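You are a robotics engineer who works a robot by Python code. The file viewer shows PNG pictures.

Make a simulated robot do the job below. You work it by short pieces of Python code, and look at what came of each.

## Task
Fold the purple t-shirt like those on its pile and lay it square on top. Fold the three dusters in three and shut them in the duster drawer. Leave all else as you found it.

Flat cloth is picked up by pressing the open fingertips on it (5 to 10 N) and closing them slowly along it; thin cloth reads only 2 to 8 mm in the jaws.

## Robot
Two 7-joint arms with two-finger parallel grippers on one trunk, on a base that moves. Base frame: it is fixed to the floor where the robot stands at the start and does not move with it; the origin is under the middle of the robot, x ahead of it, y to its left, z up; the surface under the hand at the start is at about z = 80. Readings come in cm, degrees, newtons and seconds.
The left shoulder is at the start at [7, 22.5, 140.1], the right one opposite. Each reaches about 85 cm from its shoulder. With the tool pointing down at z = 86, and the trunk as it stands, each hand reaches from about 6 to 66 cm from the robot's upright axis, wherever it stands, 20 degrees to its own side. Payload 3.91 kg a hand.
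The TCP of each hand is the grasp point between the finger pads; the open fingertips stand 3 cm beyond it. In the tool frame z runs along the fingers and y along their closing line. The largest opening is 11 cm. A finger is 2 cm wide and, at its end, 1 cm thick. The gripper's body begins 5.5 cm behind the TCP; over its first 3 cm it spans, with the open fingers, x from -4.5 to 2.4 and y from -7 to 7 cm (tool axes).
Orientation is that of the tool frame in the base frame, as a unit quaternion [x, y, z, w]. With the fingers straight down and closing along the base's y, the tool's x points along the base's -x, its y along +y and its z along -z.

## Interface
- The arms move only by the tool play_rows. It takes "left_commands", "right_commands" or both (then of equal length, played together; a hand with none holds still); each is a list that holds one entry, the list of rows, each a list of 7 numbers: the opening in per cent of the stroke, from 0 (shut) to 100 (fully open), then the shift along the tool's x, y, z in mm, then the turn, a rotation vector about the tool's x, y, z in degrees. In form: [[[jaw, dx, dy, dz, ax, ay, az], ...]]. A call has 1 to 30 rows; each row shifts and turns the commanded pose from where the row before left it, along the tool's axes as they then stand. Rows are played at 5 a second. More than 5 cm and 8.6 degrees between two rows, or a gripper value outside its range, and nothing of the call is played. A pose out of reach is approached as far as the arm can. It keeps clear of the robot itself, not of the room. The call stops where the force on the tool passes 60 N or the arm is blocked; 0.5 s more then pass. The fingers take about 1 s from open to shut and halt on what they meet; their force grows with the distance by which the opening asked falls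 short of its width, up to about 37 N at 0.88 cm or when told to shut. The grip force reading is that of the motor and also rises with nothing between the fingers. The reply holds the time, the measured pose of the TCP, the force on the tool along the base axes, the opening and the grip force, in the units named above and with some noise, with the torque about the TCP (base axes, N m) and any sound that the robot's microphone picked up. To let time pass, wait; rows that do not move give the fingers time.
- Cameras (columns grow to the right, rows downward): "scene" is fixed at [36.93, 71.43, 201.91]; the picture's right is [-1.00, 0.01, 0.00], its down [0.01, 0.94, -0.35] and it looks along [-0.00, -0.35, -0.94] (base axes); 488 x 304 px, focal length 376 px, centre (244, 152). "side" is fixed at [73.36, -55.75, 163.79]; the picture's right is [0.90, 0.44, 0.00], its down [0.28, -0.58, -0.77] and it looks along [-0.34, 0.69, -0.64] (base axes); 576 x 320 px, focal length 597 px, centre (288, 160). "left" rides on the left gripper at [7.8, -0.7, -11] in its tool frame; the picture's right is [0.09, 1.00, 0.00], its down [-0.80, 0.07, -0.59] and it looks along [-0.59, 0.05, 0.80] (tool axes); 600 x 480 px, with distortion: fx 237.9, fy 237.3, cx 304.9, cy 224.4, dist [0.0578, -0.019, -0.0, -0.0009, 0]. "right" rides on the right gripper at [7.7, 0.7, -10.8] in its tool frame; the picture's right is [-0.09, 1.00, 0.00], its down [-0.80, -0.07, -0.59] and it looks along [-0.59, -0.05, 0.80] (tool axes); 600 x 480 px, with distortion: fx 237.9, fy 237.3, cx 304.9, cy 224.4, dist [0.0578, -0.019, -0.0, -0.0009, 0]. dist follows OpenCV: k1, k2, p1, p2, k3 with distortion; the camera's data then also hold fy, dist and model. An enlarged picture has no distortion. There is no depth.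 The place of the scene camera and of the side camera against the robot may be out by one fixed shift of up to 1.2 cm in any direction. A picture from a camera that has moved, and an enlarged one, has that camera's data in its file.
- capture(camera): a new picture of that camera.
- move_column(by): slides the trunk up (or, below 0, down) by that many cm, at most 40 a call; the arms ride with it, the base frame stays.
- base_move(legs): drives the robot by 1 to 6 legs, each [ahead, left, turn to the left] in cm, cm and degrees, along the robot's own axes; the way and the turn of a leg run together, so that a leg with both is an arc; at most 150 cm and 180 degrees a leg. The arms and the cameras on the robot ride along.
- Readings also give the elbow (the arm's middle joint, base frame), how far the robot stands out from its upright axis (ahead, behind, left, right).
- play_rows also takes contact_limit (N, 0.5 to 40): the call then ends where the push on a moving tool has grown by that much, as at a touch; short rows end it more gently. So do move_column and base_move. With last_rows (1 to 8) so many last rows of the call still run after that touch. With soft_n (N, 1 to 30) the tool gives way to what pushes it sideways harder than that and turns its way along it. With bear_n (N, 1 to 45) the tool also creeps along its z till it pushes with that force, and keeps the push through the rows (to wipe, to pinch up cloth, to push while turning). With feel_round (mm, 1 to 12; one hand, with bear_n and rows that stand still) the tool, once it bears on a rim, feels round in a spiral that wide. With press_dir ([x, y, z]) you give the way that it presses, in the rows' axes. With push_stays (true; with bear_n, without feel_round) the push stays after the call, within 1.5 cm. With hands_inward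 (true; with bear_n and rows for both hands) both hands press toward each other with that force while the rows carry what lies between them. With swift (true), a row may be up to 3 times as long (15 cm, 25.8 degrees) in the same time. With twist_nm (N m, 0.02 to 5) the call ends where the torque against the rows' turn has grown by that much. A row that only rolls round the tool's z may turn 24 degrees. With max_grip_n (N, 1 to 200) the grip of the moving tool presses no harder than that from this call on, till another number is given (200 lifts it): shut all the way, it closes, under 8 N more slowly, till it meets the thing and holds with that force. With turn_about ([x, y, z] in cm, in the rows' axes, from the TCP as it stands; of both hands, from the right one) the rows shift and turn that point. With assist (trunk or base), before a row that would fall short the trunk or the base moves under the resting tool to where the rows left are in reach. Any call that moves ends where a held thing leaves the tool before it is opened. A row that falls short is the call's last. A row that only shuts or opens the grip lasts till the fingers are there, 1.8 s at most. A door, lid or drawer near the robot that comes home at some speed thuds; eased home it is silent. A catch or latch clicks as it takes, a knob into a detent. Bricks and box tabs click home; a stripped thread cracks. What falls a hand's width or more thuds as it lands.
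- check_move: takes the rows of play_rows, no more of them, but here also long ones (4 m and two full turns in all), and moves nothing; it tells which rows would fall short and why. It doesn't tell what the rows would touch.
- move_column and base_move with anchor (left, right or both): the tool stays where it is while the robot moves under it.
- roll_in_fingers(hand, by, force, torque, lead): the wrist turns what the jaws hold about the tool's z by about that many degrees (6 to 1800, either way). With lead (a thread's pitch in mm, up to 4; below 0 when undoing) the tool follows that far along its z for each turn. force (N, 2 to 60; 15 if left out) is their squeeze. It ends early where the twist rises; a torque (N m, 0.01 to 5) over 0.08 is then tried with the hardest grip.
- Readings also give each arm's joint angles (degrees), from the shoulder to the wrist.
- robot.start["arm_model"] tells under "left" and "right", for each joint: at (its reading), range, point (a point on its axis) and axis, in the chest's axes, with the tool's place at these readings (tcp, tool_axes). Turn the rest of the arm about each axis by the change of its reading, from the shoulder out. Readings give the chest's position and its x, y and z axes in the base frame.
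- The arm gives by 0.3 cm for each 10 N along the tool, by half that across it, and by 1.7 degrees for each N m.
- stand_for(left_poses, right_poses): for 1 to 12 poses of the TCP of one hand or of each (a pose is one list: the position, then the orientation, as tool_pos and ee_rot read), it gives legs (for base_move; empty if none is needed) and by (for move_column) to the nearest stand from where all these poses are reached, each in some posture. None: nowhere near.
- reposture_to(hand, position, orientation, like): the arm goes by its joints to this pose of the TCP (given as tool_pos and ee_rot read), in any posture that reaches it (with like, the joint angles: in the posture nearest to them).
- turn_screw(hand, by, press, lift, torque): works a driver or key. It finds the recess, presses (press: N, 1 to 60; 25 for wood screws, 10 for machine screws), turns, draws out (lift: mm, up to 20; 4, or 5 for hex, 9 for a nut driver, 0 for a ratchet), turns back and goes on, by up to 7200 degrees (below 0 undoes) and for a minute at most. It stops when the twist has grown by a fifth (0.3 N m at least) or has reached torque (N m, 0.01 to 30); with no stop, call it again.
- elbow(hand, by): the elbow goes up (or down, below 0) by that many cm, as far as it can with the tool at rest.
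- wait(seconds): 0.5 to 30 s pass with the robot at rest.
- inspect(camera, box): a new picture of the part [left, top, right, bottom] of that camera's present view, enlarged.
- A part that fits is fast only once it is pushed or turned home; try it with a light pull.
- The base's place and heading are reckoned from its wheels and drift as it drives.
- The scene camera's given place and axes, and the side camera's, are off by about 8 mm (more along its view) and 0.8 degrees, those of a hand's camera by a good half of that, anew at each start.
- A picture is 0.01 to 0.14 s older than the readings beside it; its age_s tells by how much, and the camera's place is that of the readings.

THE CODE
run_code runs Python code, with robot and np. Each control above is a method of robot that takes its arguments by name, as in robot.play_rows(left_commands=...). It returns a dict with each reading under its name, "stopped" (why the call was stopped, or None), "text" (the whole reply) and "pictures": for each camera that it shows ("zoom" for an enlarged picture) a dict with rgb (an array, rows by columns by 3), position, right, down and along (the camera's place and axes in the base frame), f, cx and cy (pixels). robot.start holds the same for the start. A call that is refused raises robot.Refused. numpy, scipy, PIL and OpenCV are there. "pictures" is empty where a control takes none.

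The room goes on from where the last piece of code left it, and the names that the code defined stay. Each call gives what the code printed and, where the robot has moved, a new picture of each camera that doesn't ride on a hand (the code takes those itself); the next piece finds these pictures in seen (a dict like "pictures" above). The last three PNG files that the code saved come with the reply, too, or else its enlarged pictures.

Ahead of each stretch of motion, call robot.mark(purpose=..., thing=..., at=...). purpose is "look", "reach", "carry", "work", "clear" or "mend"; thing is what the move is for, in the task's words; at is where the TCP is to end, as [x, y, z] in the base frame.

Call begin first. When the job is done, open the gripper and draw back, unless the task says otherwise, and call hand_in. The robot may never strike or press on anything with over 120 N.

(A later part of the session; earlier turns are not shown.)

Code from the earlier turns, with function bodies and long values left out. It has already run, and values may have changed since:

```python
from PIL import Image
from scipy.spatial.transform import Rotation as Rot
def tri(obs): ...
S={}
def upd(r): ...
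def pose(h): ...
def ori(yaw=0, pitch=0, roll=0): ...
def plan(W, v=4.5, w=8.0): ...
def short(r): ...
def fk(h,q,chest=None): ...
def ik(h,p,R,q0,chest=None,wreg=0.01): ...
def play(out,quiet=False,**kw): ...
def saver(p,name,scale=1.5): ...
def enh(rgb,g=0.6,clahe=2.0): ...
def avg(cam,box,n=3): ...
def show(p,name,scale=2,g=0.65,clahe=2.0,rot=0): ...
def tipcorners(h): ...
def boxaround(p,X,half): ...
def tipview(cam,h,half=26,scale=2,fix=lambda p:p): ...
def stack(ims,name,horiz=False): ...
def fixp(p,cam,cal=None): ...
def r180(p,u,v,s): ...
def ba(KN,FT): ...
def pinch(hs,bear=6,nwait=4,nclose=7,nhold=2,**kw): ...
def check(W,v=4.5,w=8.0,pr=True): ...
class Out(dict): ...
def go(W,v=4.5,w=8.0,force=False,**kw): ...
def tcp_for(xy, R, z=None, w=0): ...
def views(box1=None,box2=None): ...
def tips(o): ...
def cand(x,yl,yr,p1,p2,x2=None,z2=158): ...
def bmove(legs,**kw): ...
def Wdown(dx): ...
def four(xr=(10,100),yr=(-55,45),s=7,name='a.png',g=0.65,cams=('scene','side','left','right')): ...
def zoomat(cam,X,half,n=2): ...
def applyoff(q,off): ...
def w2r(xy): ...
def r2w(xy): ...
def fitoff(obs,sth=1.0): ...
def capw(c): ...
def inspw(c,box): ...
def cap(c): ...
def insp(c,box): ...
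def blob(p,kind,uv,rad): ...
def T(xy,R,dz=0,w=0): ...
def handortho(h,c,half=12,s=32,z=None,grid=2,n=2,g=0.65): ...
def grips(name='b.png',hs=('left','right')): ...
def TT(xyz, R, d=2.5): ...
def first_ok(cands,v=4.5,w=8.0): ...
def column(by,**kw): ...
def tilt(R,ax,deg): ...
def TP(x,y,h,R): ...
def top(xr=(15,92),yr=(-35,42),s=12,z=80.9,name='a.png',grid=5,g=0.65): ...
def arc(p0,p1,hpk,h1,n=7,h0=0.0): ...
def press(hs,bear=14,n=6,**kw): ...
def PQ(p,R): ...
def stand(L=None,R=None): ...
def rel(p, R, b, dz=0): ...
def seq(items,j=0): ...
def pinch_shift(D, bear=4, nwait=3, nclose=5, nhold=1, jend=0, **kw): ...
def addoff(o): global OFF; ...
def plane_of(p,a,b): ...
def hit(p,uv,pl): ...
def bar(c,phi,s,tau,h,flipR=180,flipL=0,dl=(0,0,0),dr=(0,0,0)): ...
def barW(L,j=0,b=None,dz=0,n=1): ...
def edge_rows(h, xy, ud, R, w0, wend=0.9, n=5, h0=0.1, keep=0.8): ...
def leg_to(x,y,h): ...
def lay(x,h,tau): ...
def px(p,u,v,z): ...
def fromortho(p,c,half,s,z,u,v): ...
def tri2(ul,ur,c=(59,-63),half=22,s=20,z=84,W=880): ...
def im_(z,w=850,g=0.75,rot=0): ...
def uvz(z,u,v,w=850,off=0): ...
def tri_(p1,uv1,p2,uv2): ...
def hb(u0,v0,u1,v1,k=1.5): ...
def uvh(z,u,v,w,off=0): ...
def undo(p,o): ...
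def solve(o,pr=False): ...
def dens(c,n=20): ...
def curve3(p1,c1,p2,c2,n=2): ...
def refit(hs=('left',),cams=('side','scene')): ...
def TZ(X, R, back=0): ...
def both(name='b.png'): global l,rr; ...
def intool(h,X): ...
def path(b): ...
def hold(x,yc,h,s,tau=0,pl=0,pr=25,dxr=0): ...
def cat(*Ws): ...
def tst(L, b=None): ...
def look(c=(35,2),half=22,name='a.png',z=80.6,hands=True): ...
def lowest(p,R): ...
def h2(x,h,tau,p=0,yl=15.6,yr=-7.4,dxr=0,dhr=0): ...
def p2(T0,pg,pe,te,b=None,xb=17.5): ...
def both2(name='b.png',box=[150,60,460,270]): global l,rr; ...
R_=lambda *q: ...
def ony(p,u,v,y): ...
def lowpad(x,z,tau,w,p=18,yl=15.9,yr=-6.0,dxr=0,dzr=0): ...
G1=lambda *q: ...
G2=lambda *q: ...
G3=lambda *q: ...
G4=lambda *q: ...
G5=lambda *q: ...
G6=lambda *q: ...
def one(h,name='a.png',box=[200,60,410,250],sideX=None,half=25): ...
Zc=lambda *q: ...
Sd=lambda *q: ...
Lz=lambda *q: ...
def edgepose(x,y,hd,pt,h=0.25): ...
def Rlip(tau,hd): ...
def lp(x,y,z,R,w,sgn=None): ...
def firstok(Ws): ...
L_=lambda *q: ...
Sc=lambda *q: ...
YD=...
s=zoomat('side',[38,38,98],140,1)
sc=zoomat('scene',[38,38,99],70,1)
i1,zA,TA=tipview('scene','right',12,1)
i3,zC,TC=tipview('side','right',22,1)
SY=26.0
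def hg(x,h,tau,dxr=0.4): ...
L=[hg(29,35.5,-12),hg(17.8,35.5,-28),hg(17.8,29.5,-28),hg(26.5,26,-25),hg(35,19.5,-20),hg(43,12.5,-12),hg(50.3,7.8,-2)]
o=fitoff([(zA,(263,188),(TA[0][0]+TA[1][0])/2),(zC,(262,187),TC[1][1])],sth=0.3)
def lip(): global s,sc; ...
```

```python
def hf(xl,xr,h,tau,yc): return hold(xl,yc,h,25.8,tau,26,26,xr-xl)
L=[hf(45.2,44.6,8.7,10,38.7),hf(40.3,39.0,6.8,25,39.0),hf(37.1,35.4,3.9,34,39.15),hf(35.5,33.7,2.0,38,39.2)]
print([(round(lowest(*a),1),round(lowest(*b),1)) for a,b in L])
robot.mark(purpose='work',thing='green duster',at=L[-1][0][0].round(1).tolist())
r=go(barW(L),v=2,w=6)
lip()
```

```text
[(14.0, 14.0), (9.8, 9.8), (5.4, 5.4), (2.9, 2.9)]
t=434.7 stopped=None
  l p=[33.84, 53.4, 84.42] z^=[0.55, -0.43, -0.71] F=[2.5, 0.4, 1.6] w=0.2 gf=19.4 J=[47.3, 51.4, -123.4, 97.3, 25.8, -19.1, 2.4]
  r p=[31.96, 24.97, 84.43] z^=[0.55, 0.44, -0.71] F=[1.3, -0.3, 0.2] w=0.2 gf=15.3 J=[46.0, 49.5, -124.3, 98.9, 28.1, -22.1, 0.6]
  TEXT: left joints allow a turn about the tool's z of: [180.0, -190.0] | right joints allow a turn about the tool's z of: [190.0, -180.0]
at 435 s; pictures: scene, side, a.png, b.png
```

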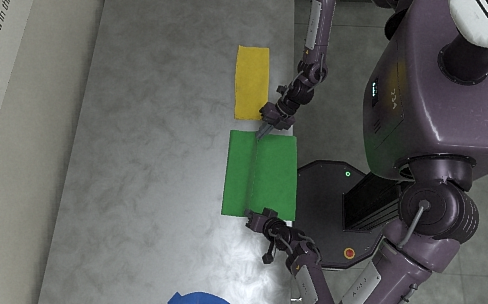

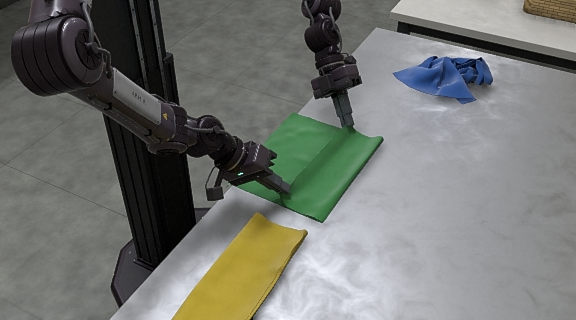

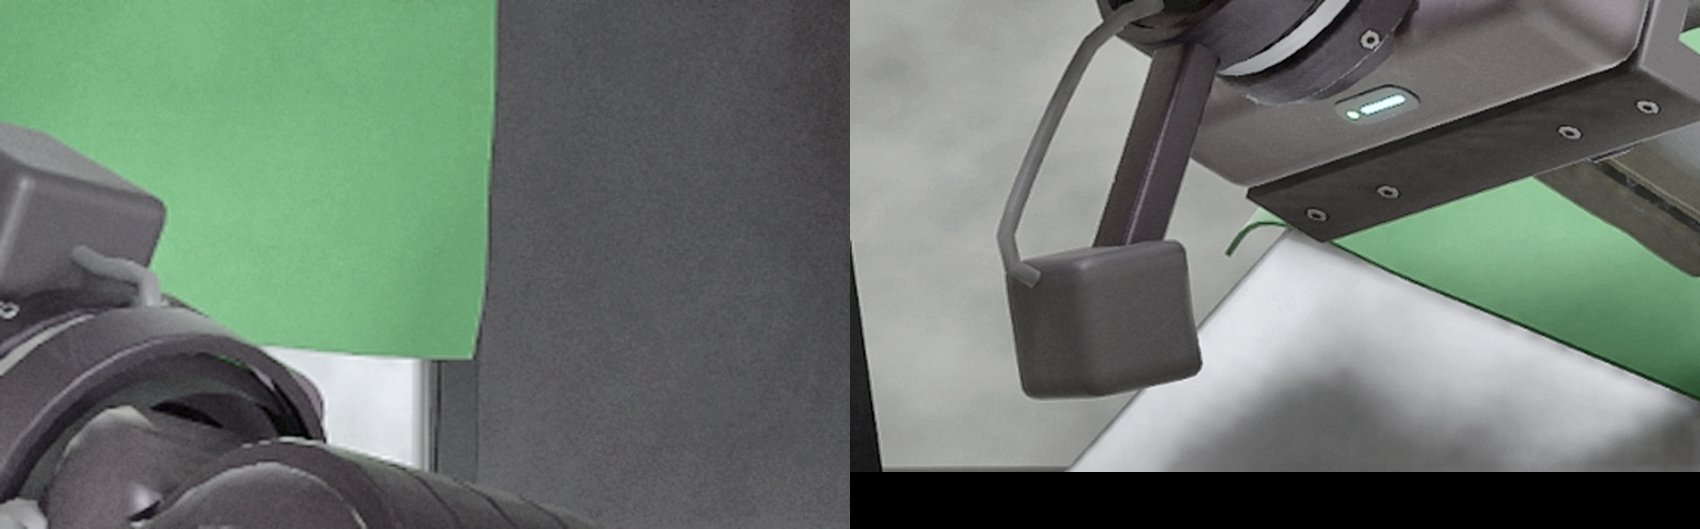

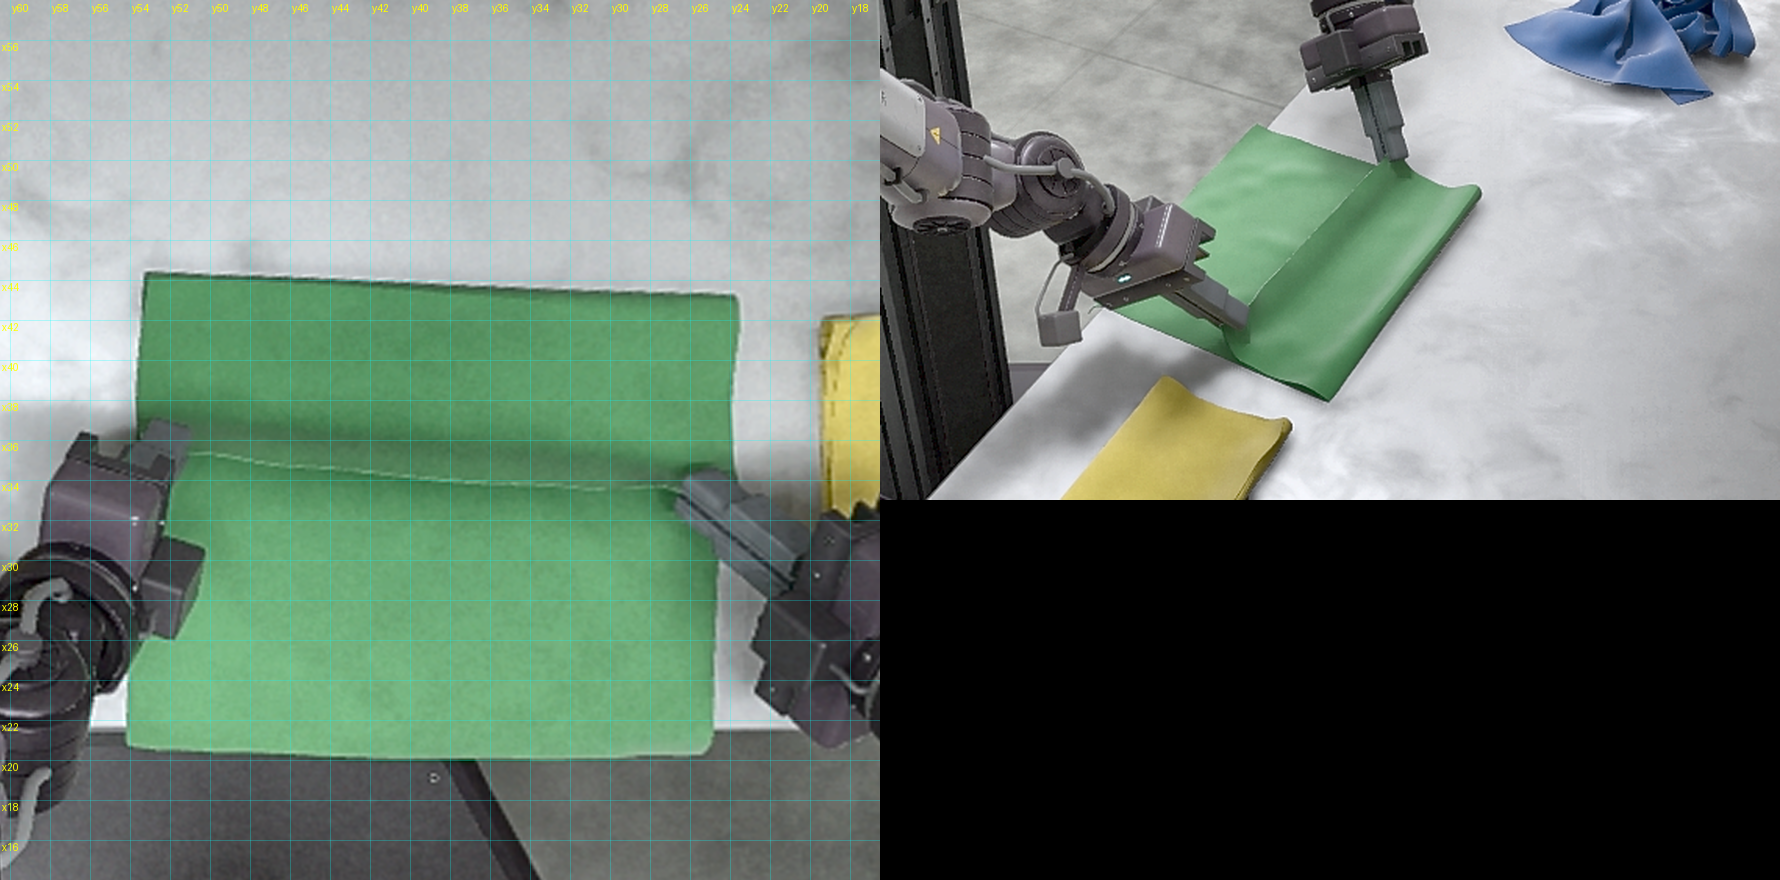

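```python
p_l,R_l=pose('left'); p_r,R_r=pose('right')
A={'left':[(p_l+[0,0,0.15],R_l,19,2)],'right':[(p_r+[0,0,0.15],R_r,19,2)]}
B=barW([hold(32.5,39.2,4.5,27.5,41,24,24,-1.8)],j=26)
YL,YR=48.8,28.4
C=barW([h2(20.5,5.0,61,20,YL,YR)],j=36)
D=lowpad(18.0,78.8,68,4.0,20,YL,YR,0,-0.6)
W=cat(A,B,C,D)
print(check(cat(W,lowpad(21,78.8,68,3.6,20,YL,YR),lowpad(21.5,81.4,64,1,20,YL,YR),barW([h2(24,4.3,50,20,YL,YR),h2(32,9.2,10,20,YL,YR),h2(42.5,3,-30,20,YL,YR)]))))
robot.mark(purpose='reach',thing='green duster',at=lowpad(21,80,68,3,20,YL,YR)['left'][0][0].round(1).tolist())
r=go(W,v=3.5)
both2(); top((14,50),(YD-20,YD+20),s=22,z=80.6,name='a.png',grid=2)
```

```text
CHECK: every row is in reach
True
t=438.4 stopped=None
  l p=[16.16, 49.73, 81.66] z^=[0.87, -0.34, -0.35] F=[0.3, 1.9, -0.9] w=4.0 gf=0.1 J=[-6.2, 31.1, -100.7, 70.4, 75.9, 2.4, -36.3]
  r p=[16.11, 27.48, 81.12] z^=[0.87, 0.34, -0.35] F=[0.0, 0.5, 0.4] w=3.98 gf=0.1 J=[-6.7, 29.6, -99.6, 68.8, 74.9, 2.9, -36.5]
  TEXT: left joints allow a turn about the tool's z of: [140.0, -280.0] | right joints allow a turn about the tool's z of: [280.0, -140.0]
at 438 s; pictures: scene, side, b.png, a.png
```

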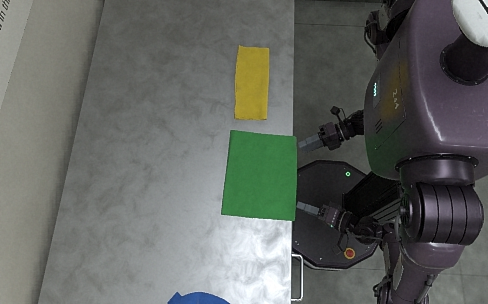

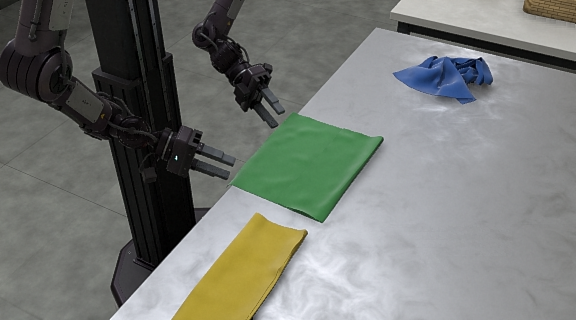

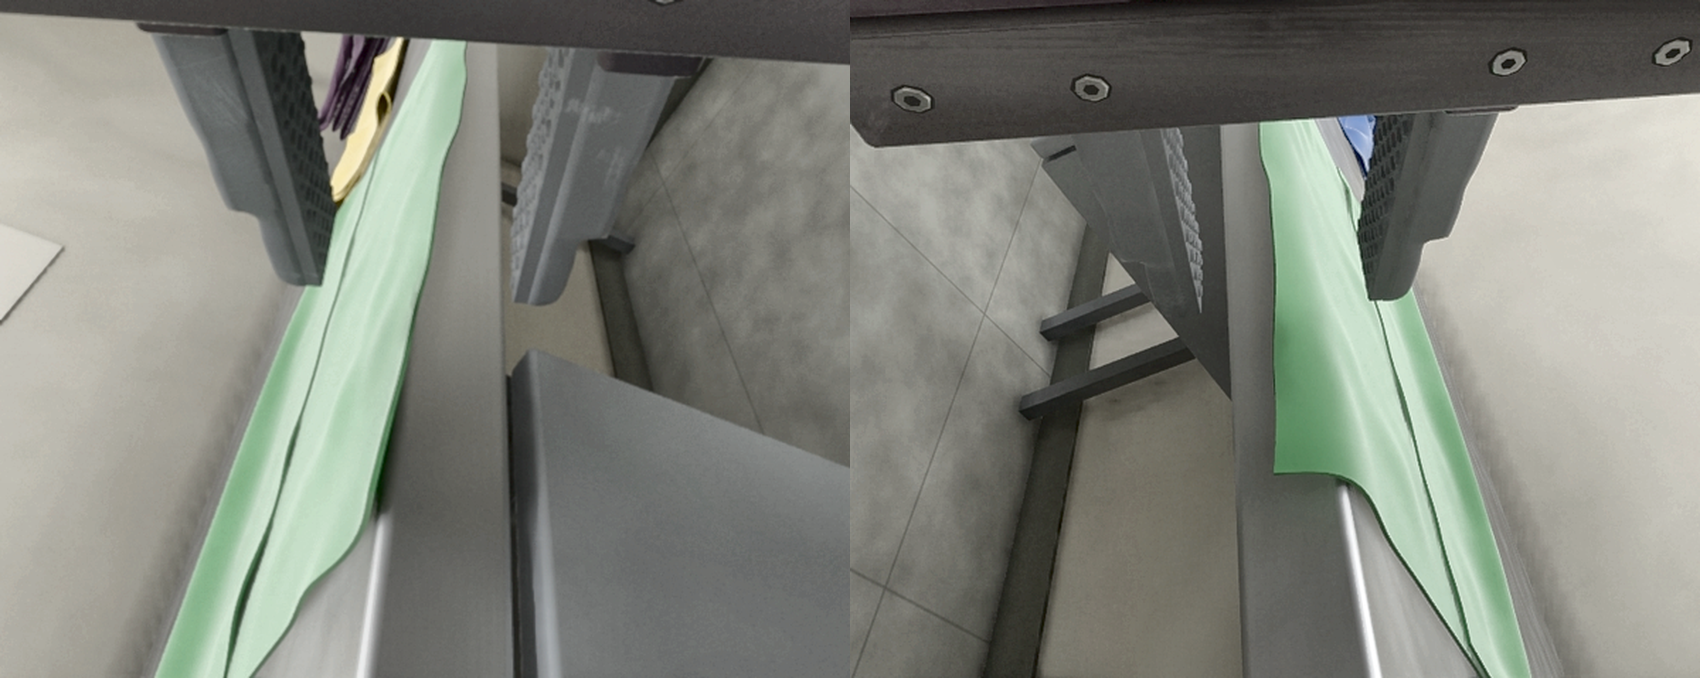

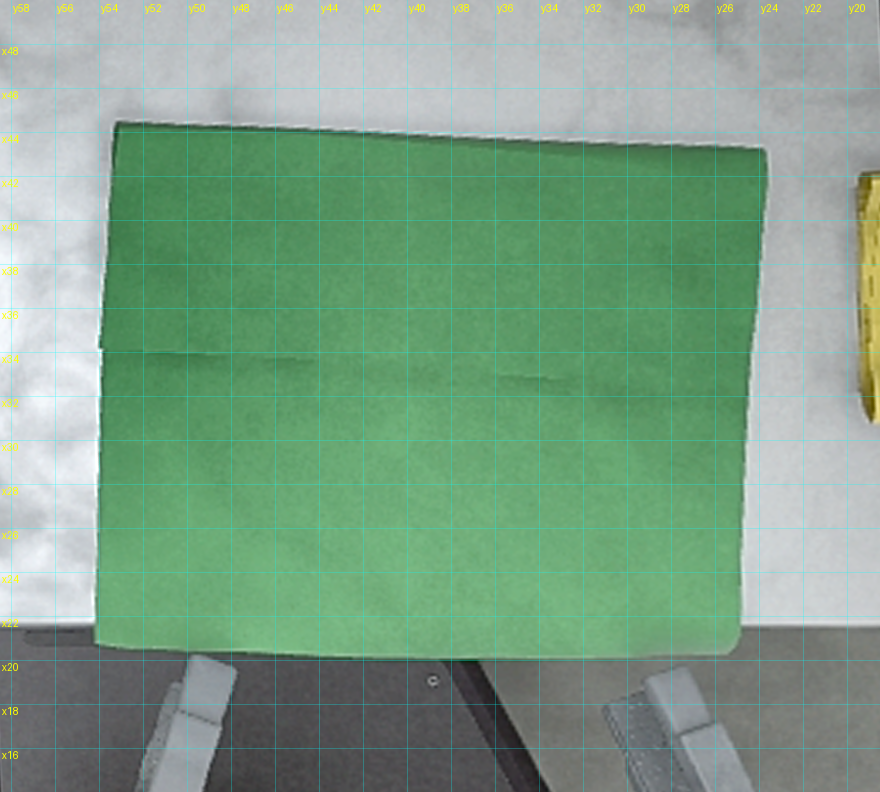

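```python
def lp2(xl,zl,xr,zr,tau,w,n=2):
    W=lowpad(xl,zl,tau,w,20,YL,YR,xr-xl,zr-zl)
    return {h:[W[h][0][:3]+(n,)] for h in W}
W=cat(lp2(20.7,79.0,20.7,78.1,68,4.0,3),lp2(20.75,79.9,20.5,79.3,68,3.6),lp2(20.75,80.6,20.15,80.3,68,3.0),lp2(20.8,81.3,20.15,81.2,67,2.6),lp2(21.9,81.5,21.2,81.55,65,2.2,3))
r=go(W,v=2)
both2('a.png',[200,90,410,240])
```

```text
t=441.3 stopped=None
  l p=[19.84, 49.9, 83.67] z^=[0.85, -0.34, -0.4] F=[1.0, -0.1, 2.4] w=2.22 gf=0.1 J=[-4.7, 38.1, -95.0, 83.5, 66.9, -0.3, -41.5]
  r p=[19.13, 27.37, 83.77] z^=[0.85, 0.34, -0.4] F=[0.4, 1.2, -1.6] w=2.2 gf=0.2 J=[-5.6, 37.3, -94.7, 83.4, 67.0, 0.4, -42.9]
  TEXT: left joints allow a turn about the tool's z of: [140.0, -280.0] | right joints allow a turn about the tool's z of: [280.0, -140.0]
at 441 s; pictures: scene, side, a.png
```

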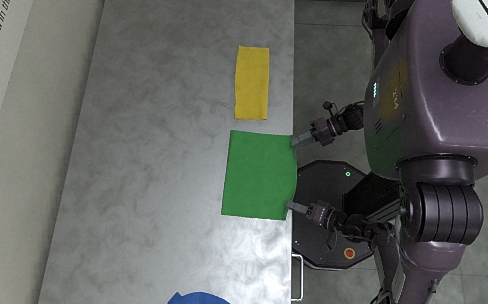

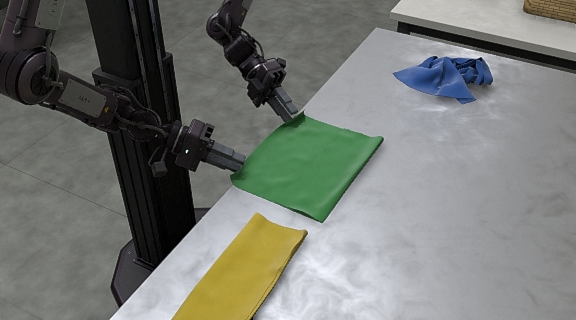

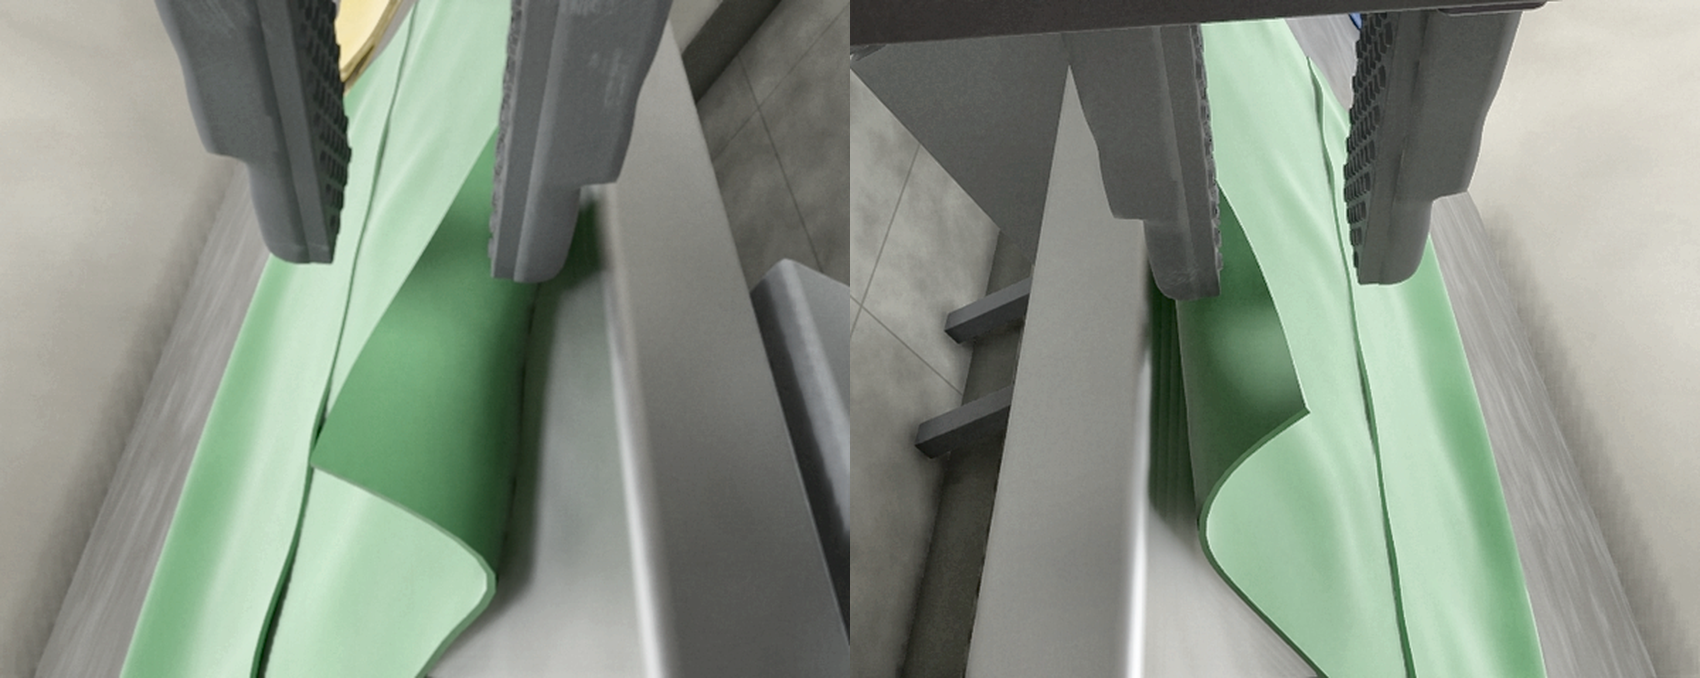

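```python
scl=zoomat('scene',[22,50,82],13,3); scr=zoomat('scene',[22,28,82],13,3)
sl=zoomat('side',[22,50,82],18,3); sr=zoomat('side',[22,28,82],20,3)
stack([im_(scl,850,0.55),im_(scr,850,0.55)],'a.png',True); stack([im_(sl,850,0.55),im_(sr,850,0.55)],'b.png',True)
```

```text
at 441 s; pictures: a.png, b.png
```

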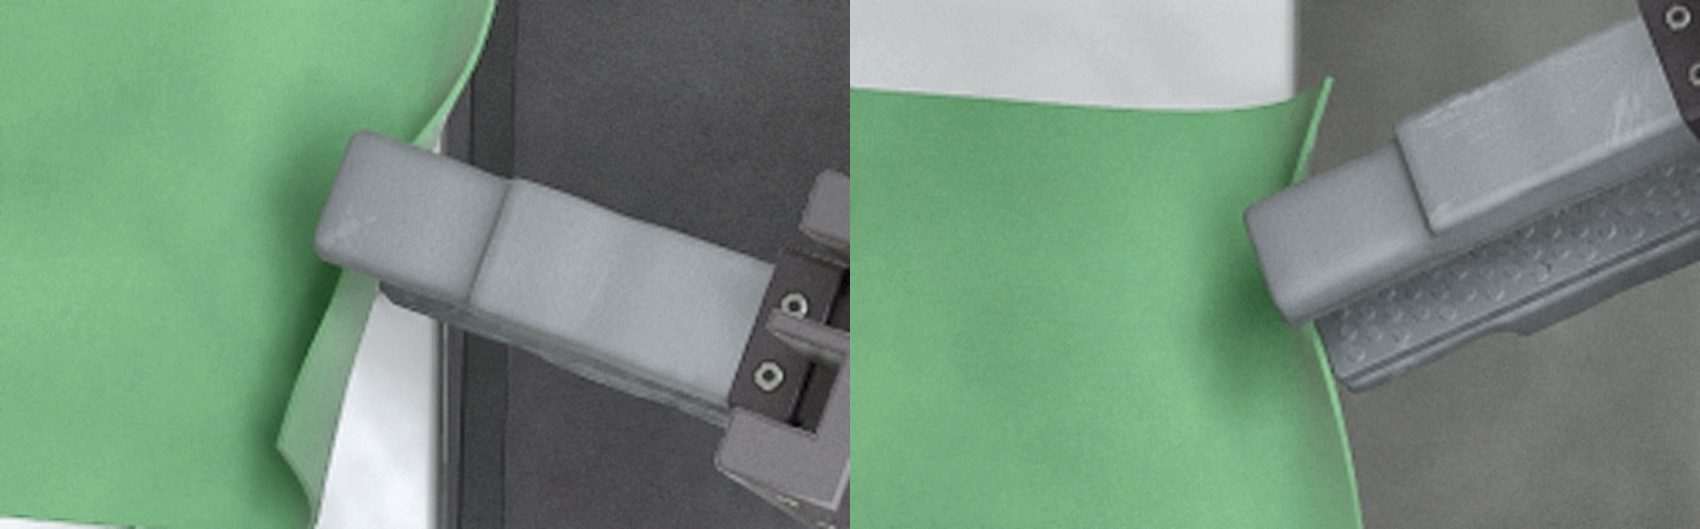

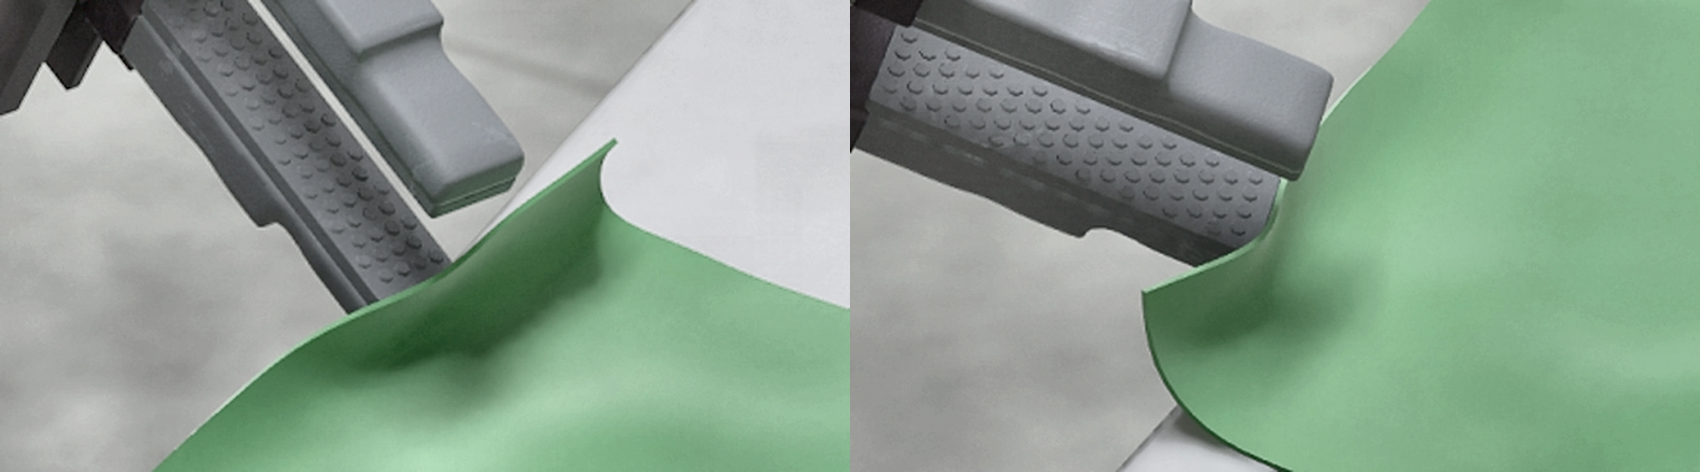

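```python
def lp3(xl,zl,xr,zr,tau,w,p,n=2,yl=YL,yr=YR):
    W=lowpad(xl,zl,tau,w,p,yl,yr,xr-xl,zr-zl)
    return {h:[W[h][0][:3]+(n,)] for h in W}
W=cat(lp3(21.85,81.45,21.15,81.45,45,2.4,17),lp3(21.8,80.95,21.1,80.9,18,2.2,10,yl=YL+0.3,yr=YR-0.2))
print(check(cat(W,barW([h2(25,4.5,15,10,YL,YR),h2(32,9.2,0,12,YL,YR),h2(42.5,3,-30,15,YL,YR)]))))
r=go(W,v=2,w=7)
both2('a.png',[200,90,410,240])
```

```text
CHECK: every row is in reach
True
t=443.3 stopped=None
  l p=[21.94, 49.65, 84.11] z^=[0.3, -0.18, -0.94] F=[1.2, -0.1, 2.3] w=2.22 gf=0.1 J=[5.3, 50.7, -75.8, 111.3, 0.1, -49.4, -9.3]
  r p=[21.2, 27.65, 84.04] z^=[0.3, 0.18, -0.94] F=[-0.9, -0.3, 0.1] w=2.2 gf=0.0 J=[4.6, 49.4, -76.7, 111.2, 2.5, -50.5, -11.1]
  TEXT: left joints allow a turn about the tool's z of: [220.0, -240.0] | right joints allow a turn about the tool's z of: [220.0, -220.0]
at 443 s; pictures: scene, side, a.png
```

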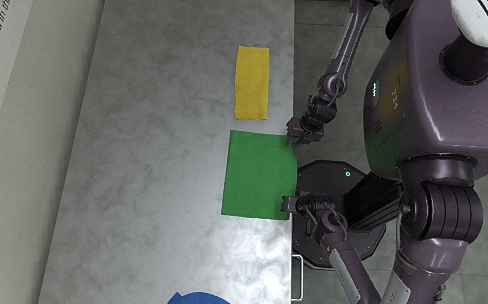

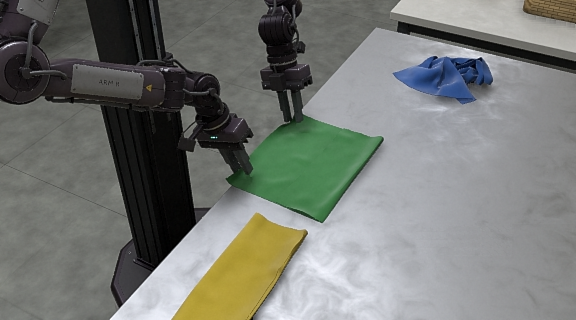

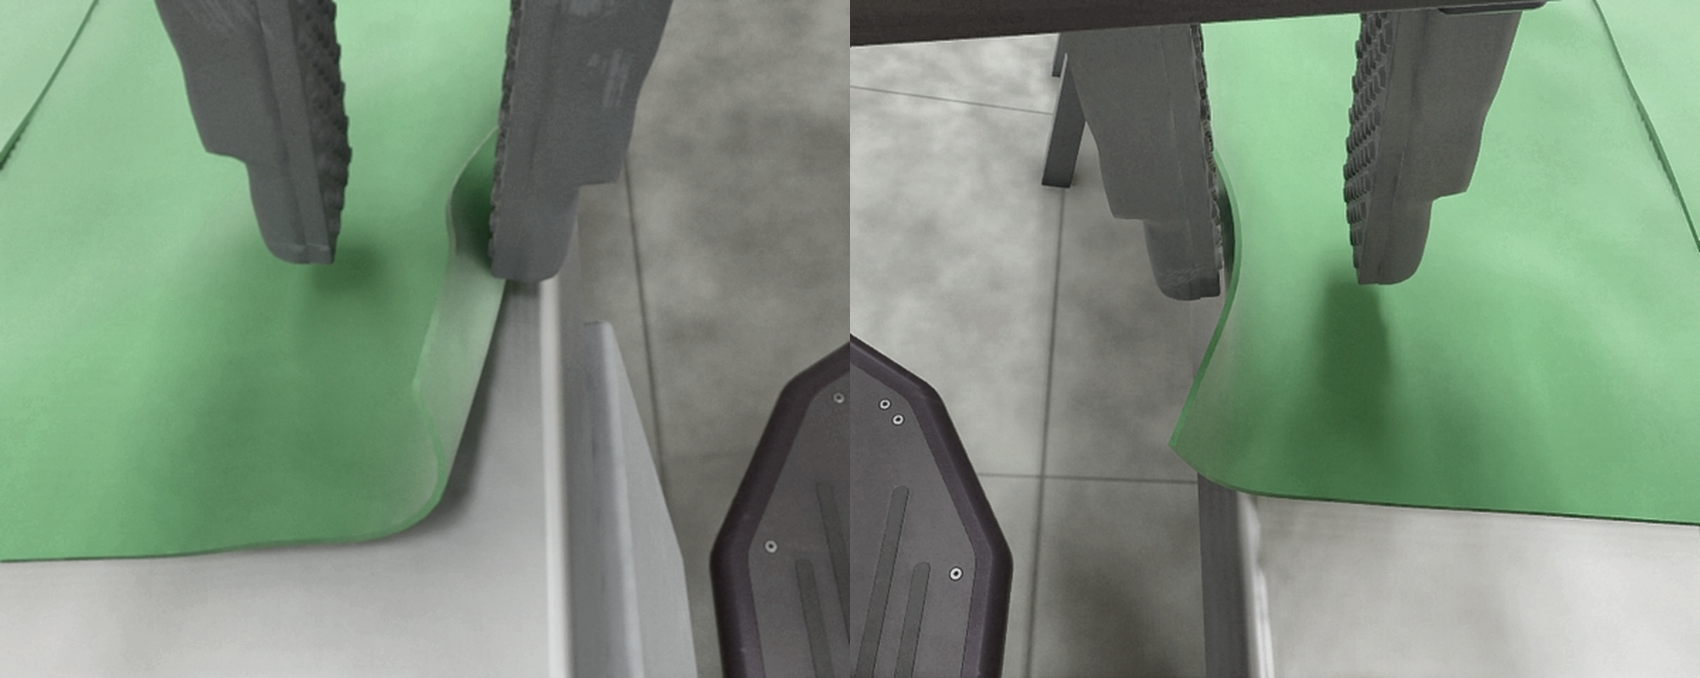

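```python
W=lp3(22.35,80.9,21.75,80.85,16,0.2,10,yl=YL+0.3,yr=YR-0.2)
for h in W: W[h]=[W[h][0][:2]+(0,5),W[h][0][:2]+(0,4)]
r=go(W,max_grip_n=14)
both2('a.png',[230,105,380,225])
```

```text
t=446.0 stopped=None
  l p=[21.62, 49.56, 83.75] z^=[0.27, -0.18, -0.94] F=[1.1, 1.0, 1.3] w=0.2 gf=15.4 J=[6.1, 50.5, -75.5, 110.9, -4.0, -49.4, -5.8]
  r p=[21.1, 27.7, 83.72] z^=[0.27, 0.17, -0.95] F=[-0.7, -0.8, -0.7] w=0.2 gf=15.3 J=[4.2, 48.9, -74.4, 110.8, -2.8, -50.9, -8.1]
  TEXT: left joints allow a turn about the tool's z of: [220.0, -230.0] | right joints allow a turn about the tool's z of: [220.0, -220.0]
at 446 s; pictures: scene, side, a.png
```

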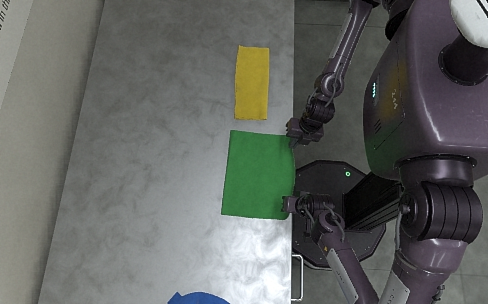

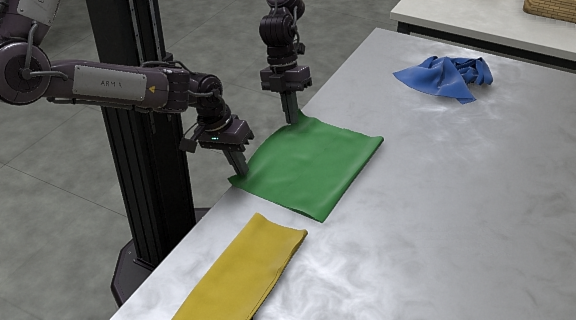

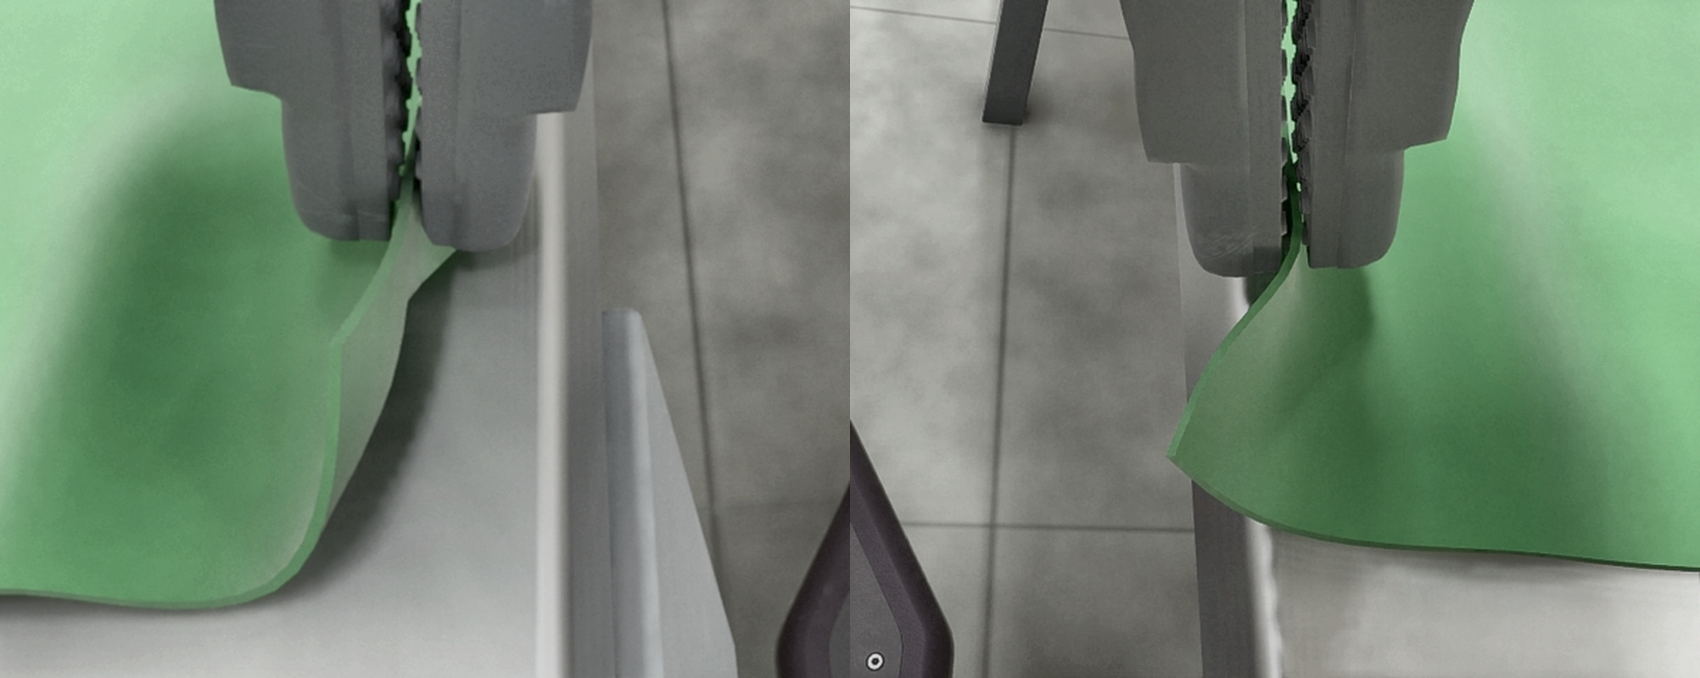

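```python
def f2(x,h,tau,p,f): return h2(x,h,tau,p,49.1-0.8*f,28.2-0.8*f,dxr=-0.8)
L=[f2(24.0,4.3,20,10,0.1),f2(27.6,7.9,15,10,0.3),f2(32.6,9.4,3,12,0.5),f2(37.6,7.9,-14,14,0.75),f2(41.1,5,-26,15,0.9),f2(42.7,3.0,-32,15,1)]
robot.mark(purpose='work',thing='green duster',at=L[-1][0][0].round(1).tolist())
r=go(barW(L),v=2,w=6)
look((37,39),19,z=81.3)
```

```text
CHECK: left hand would fall short: row 17 (row 17: joint 3 at its end (1 is at the shoulder); short by 0.3 cm and 1.0 degrees; another posture of the arm reaches the last pose; with assist the robot looks for a place from which the rows are in reach)
Traceback (most recent call last):
  File "code198", line 4, in <module>
    r=go(barW(L),v=2,w=6)
  File "code20", line 15, in go
    check(W,v,w); raise RuntimeError('not in reach, nothing moved')
                  ^^^^^^^^^^^^^^^^^^^^^^^^^^^^^^^^^^^^^^^^^^^^^^^^^
RuntimeError: not in reach, nothing moved
at 446 s; pictures: scene, side
```

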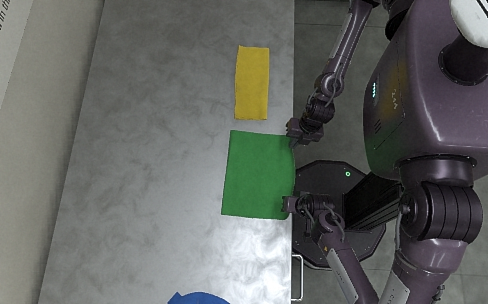

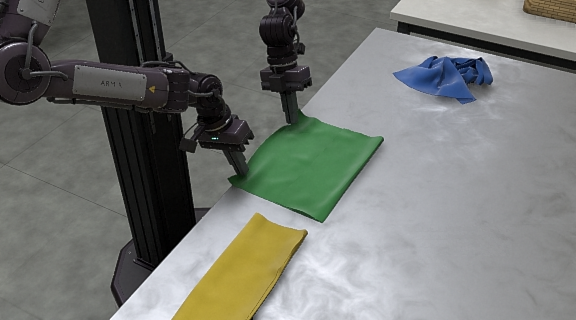

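```python
L=[f2(24.0,4.3,20,10,0.1),f2(27.6,7.9,15,12,0.3),f2(32.6,9.4,3,15,0.5),f2(37.6,7.9,-12,17,0.75),f2(41.1,5,-22,18,0.9),f2(42.7,3.0,-27,18,1)]
r=go(barW(L),v=2,w=6)
look((37,39),19,z=81.3)
```

```text
t=450.1 stopped=None
  l p=[44.32, 49.27, 85.62] z^=[-0.43, -0.31, -0.85] F=[-0.2, 0.8, 1.9] w=0.2 gf=14.9 J=[62.8, -0.5, -124.7, 19.6, -65.1, 48.2, 32.0]
  r p=[43.53, 26.49, 85.73] z^=[-0.43, 0.31, -0.85] F=[-0.4, -0.9, 1.1] w=0.2 gf=15.1 J=[63.5, 3.4, -119.0, 25.1, -67.0, 42.1, 29.9]
  TEXT: left joints allow a turn about the tool's z of: [240.0, -140.0] | right joints allow a turn about the tool's z of: [150.0, -240.0]
at 450 s; pictures: scene, side, a.png, b.png
```

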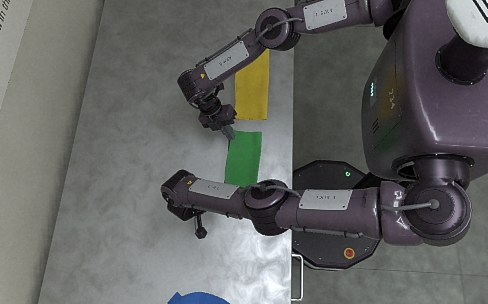

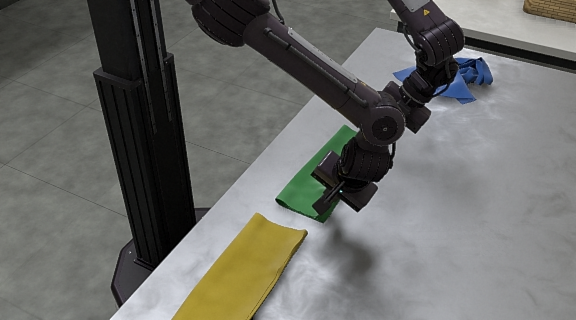

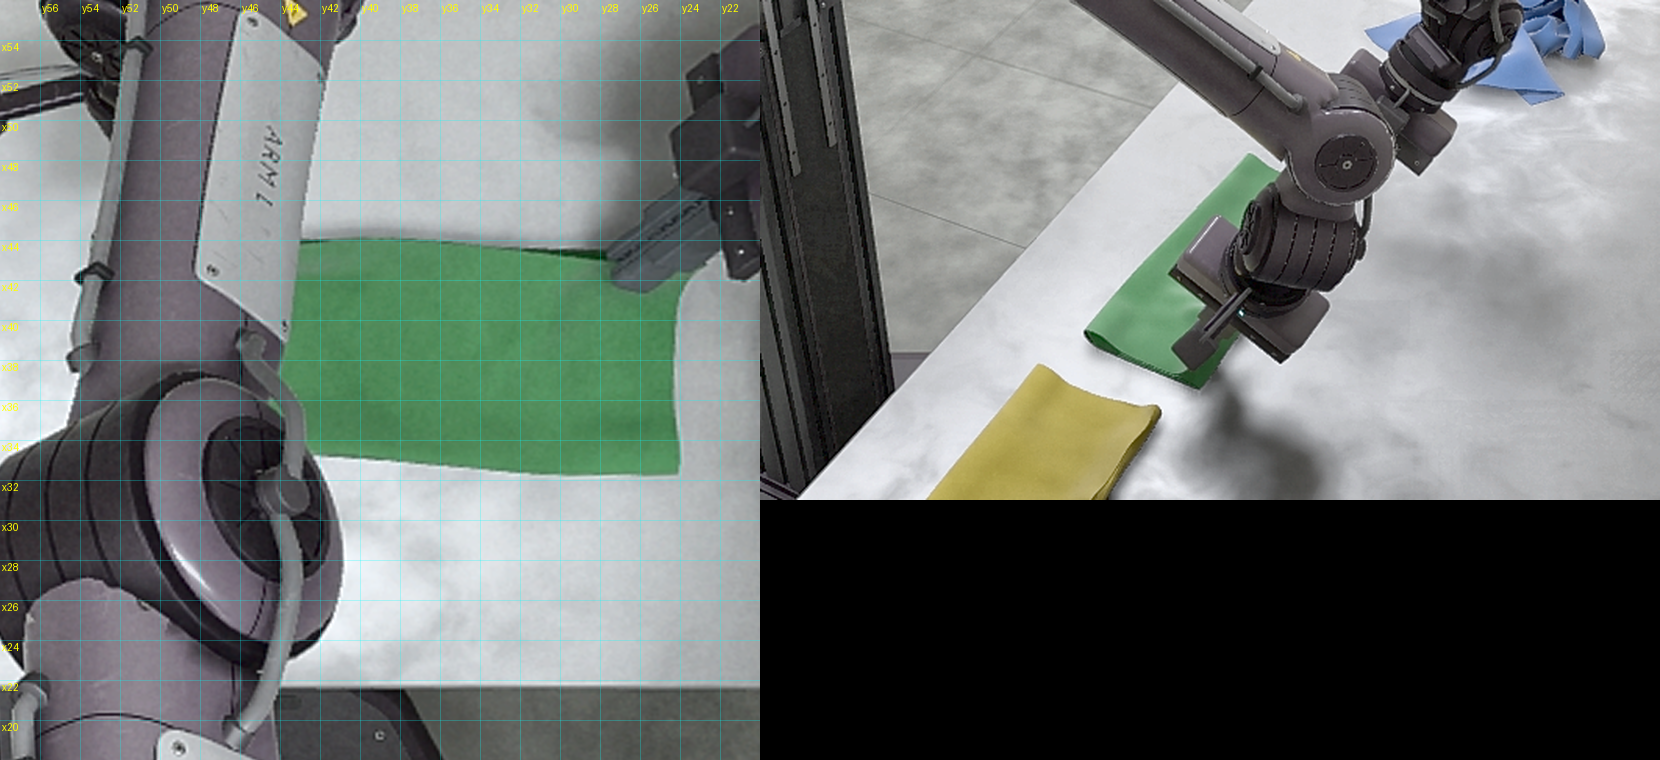

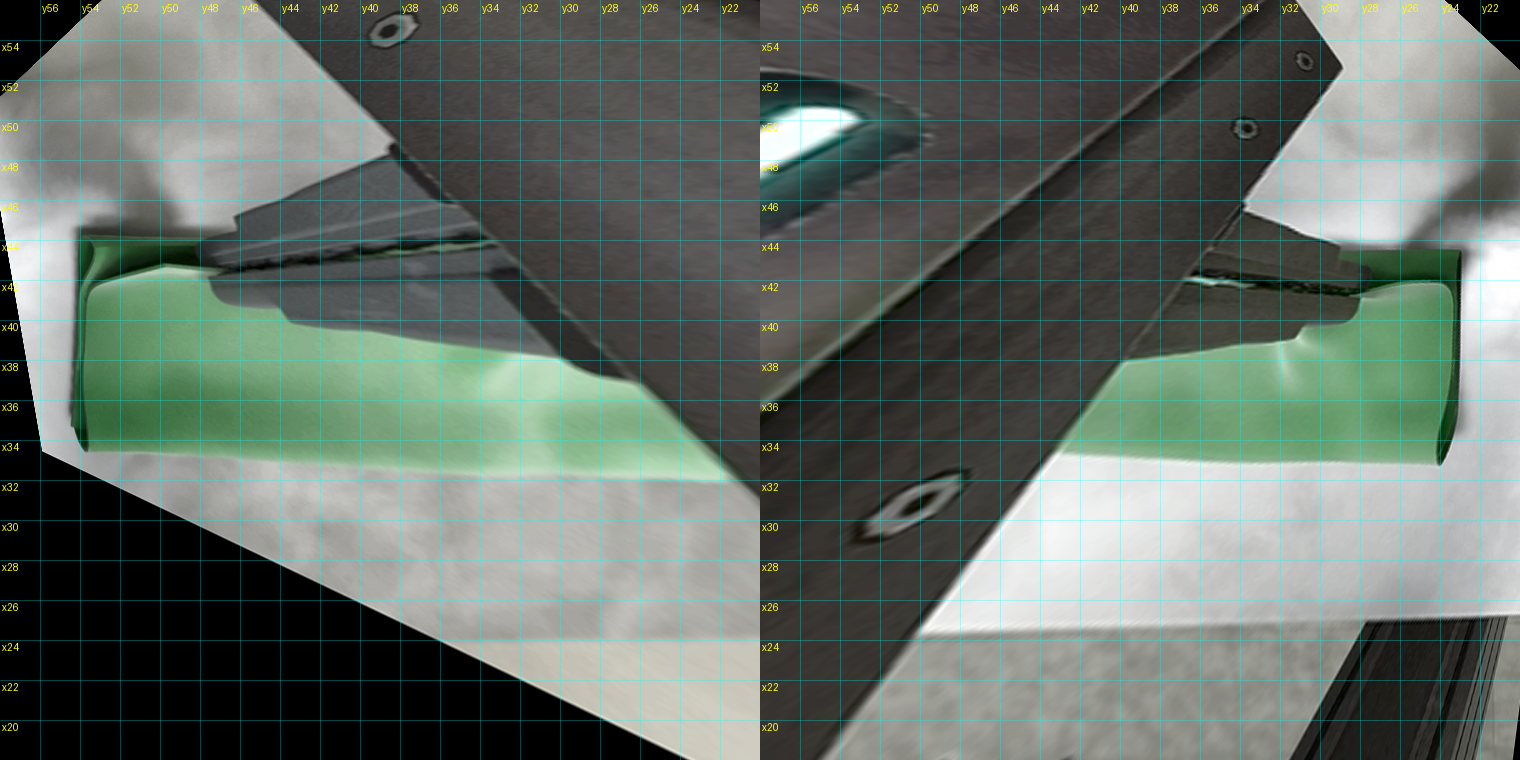

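```python
A=barW([f2(42.55,2.9,-27,18,1)],j=20,n=2); B=barW([h2(44.6,6.4,-24,18,49.4,26.3,-0.8)],j=28)
Rd=ori(-62)
C={'left':[(TP(37.5,47.5,16,Rd),Rd,5)],'right':[(TP(42,21,25,ori(90)),ori(90),30)]}
robot.mark(purpose='clear',thing='green duster',at=C['left'][0][0].round(1).tolist())
r=go(cat(A,B,C),v=4)
robot.mark(purpose='reach',thing='blue duster',at=[37.5,82,99.3])
r=bmove([leg_to(-3.7,73,0)])
ims=[Image.fromarray(enh(cap(h)['rgb'],0.7,1.5)).rotate(180).resize((900,720)) for h in('left','right')]
stack(ims,'a.png',True)
s=zoomat('side',[36,25,81],110,2); im_(s,1100,0.65).save('b.png')
```

```text
t=453.2 stopped=None
  l p=[37.15, 47.42, 99.51] z^=[0.0, 0.01, -1.0] F=[0.4, -0.2, 0.1] w=0.53 gf=0.1 J=[76.4, 30.2, -100.5, 102.4, -75.6, -15.6, 99.5]
  r p=[41.64, 21.03, 108.42] z^=[-0.0, 0.0, -1.0] F=[-0.6, -2.3, 0.9] w=3.34 gf=0.0 J=[101.2, 40.2, -114.0, 106.9, -71.6, 3.4, 65.3]
  TEXT: left joints allow a turn about the tool's z of: [290.0, -70.0] | right joints allow a turn about the tool's z of: [110.0, -250.0]
t=455.8 stopped=None
  l p=[36.61, 82.63, 99.57] z^=[0.0, 0.01, -1.0] F=[-1.0, 0.1, 2.2] w=0.53 gf=0.1 J=[76.4, 30.2, -100.5, 102.5, -75.6, -15.7, 99.5]
  r p=[41.27, 56.32, 108.4] z^=[-0.0, 0.0, -1.0] F=[-2.1, -0.3, 0.2] w=3.34 gf=0.1 J=[101.2, 40.2, -113.9, 107.0, -71.6, 3.4, 65.4]
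  base [-3.87, 73.37, -0.1] chest [-3.34, 73.14, 140.07]
at 456 s; pictures: scene, side, a.png, b.png
```

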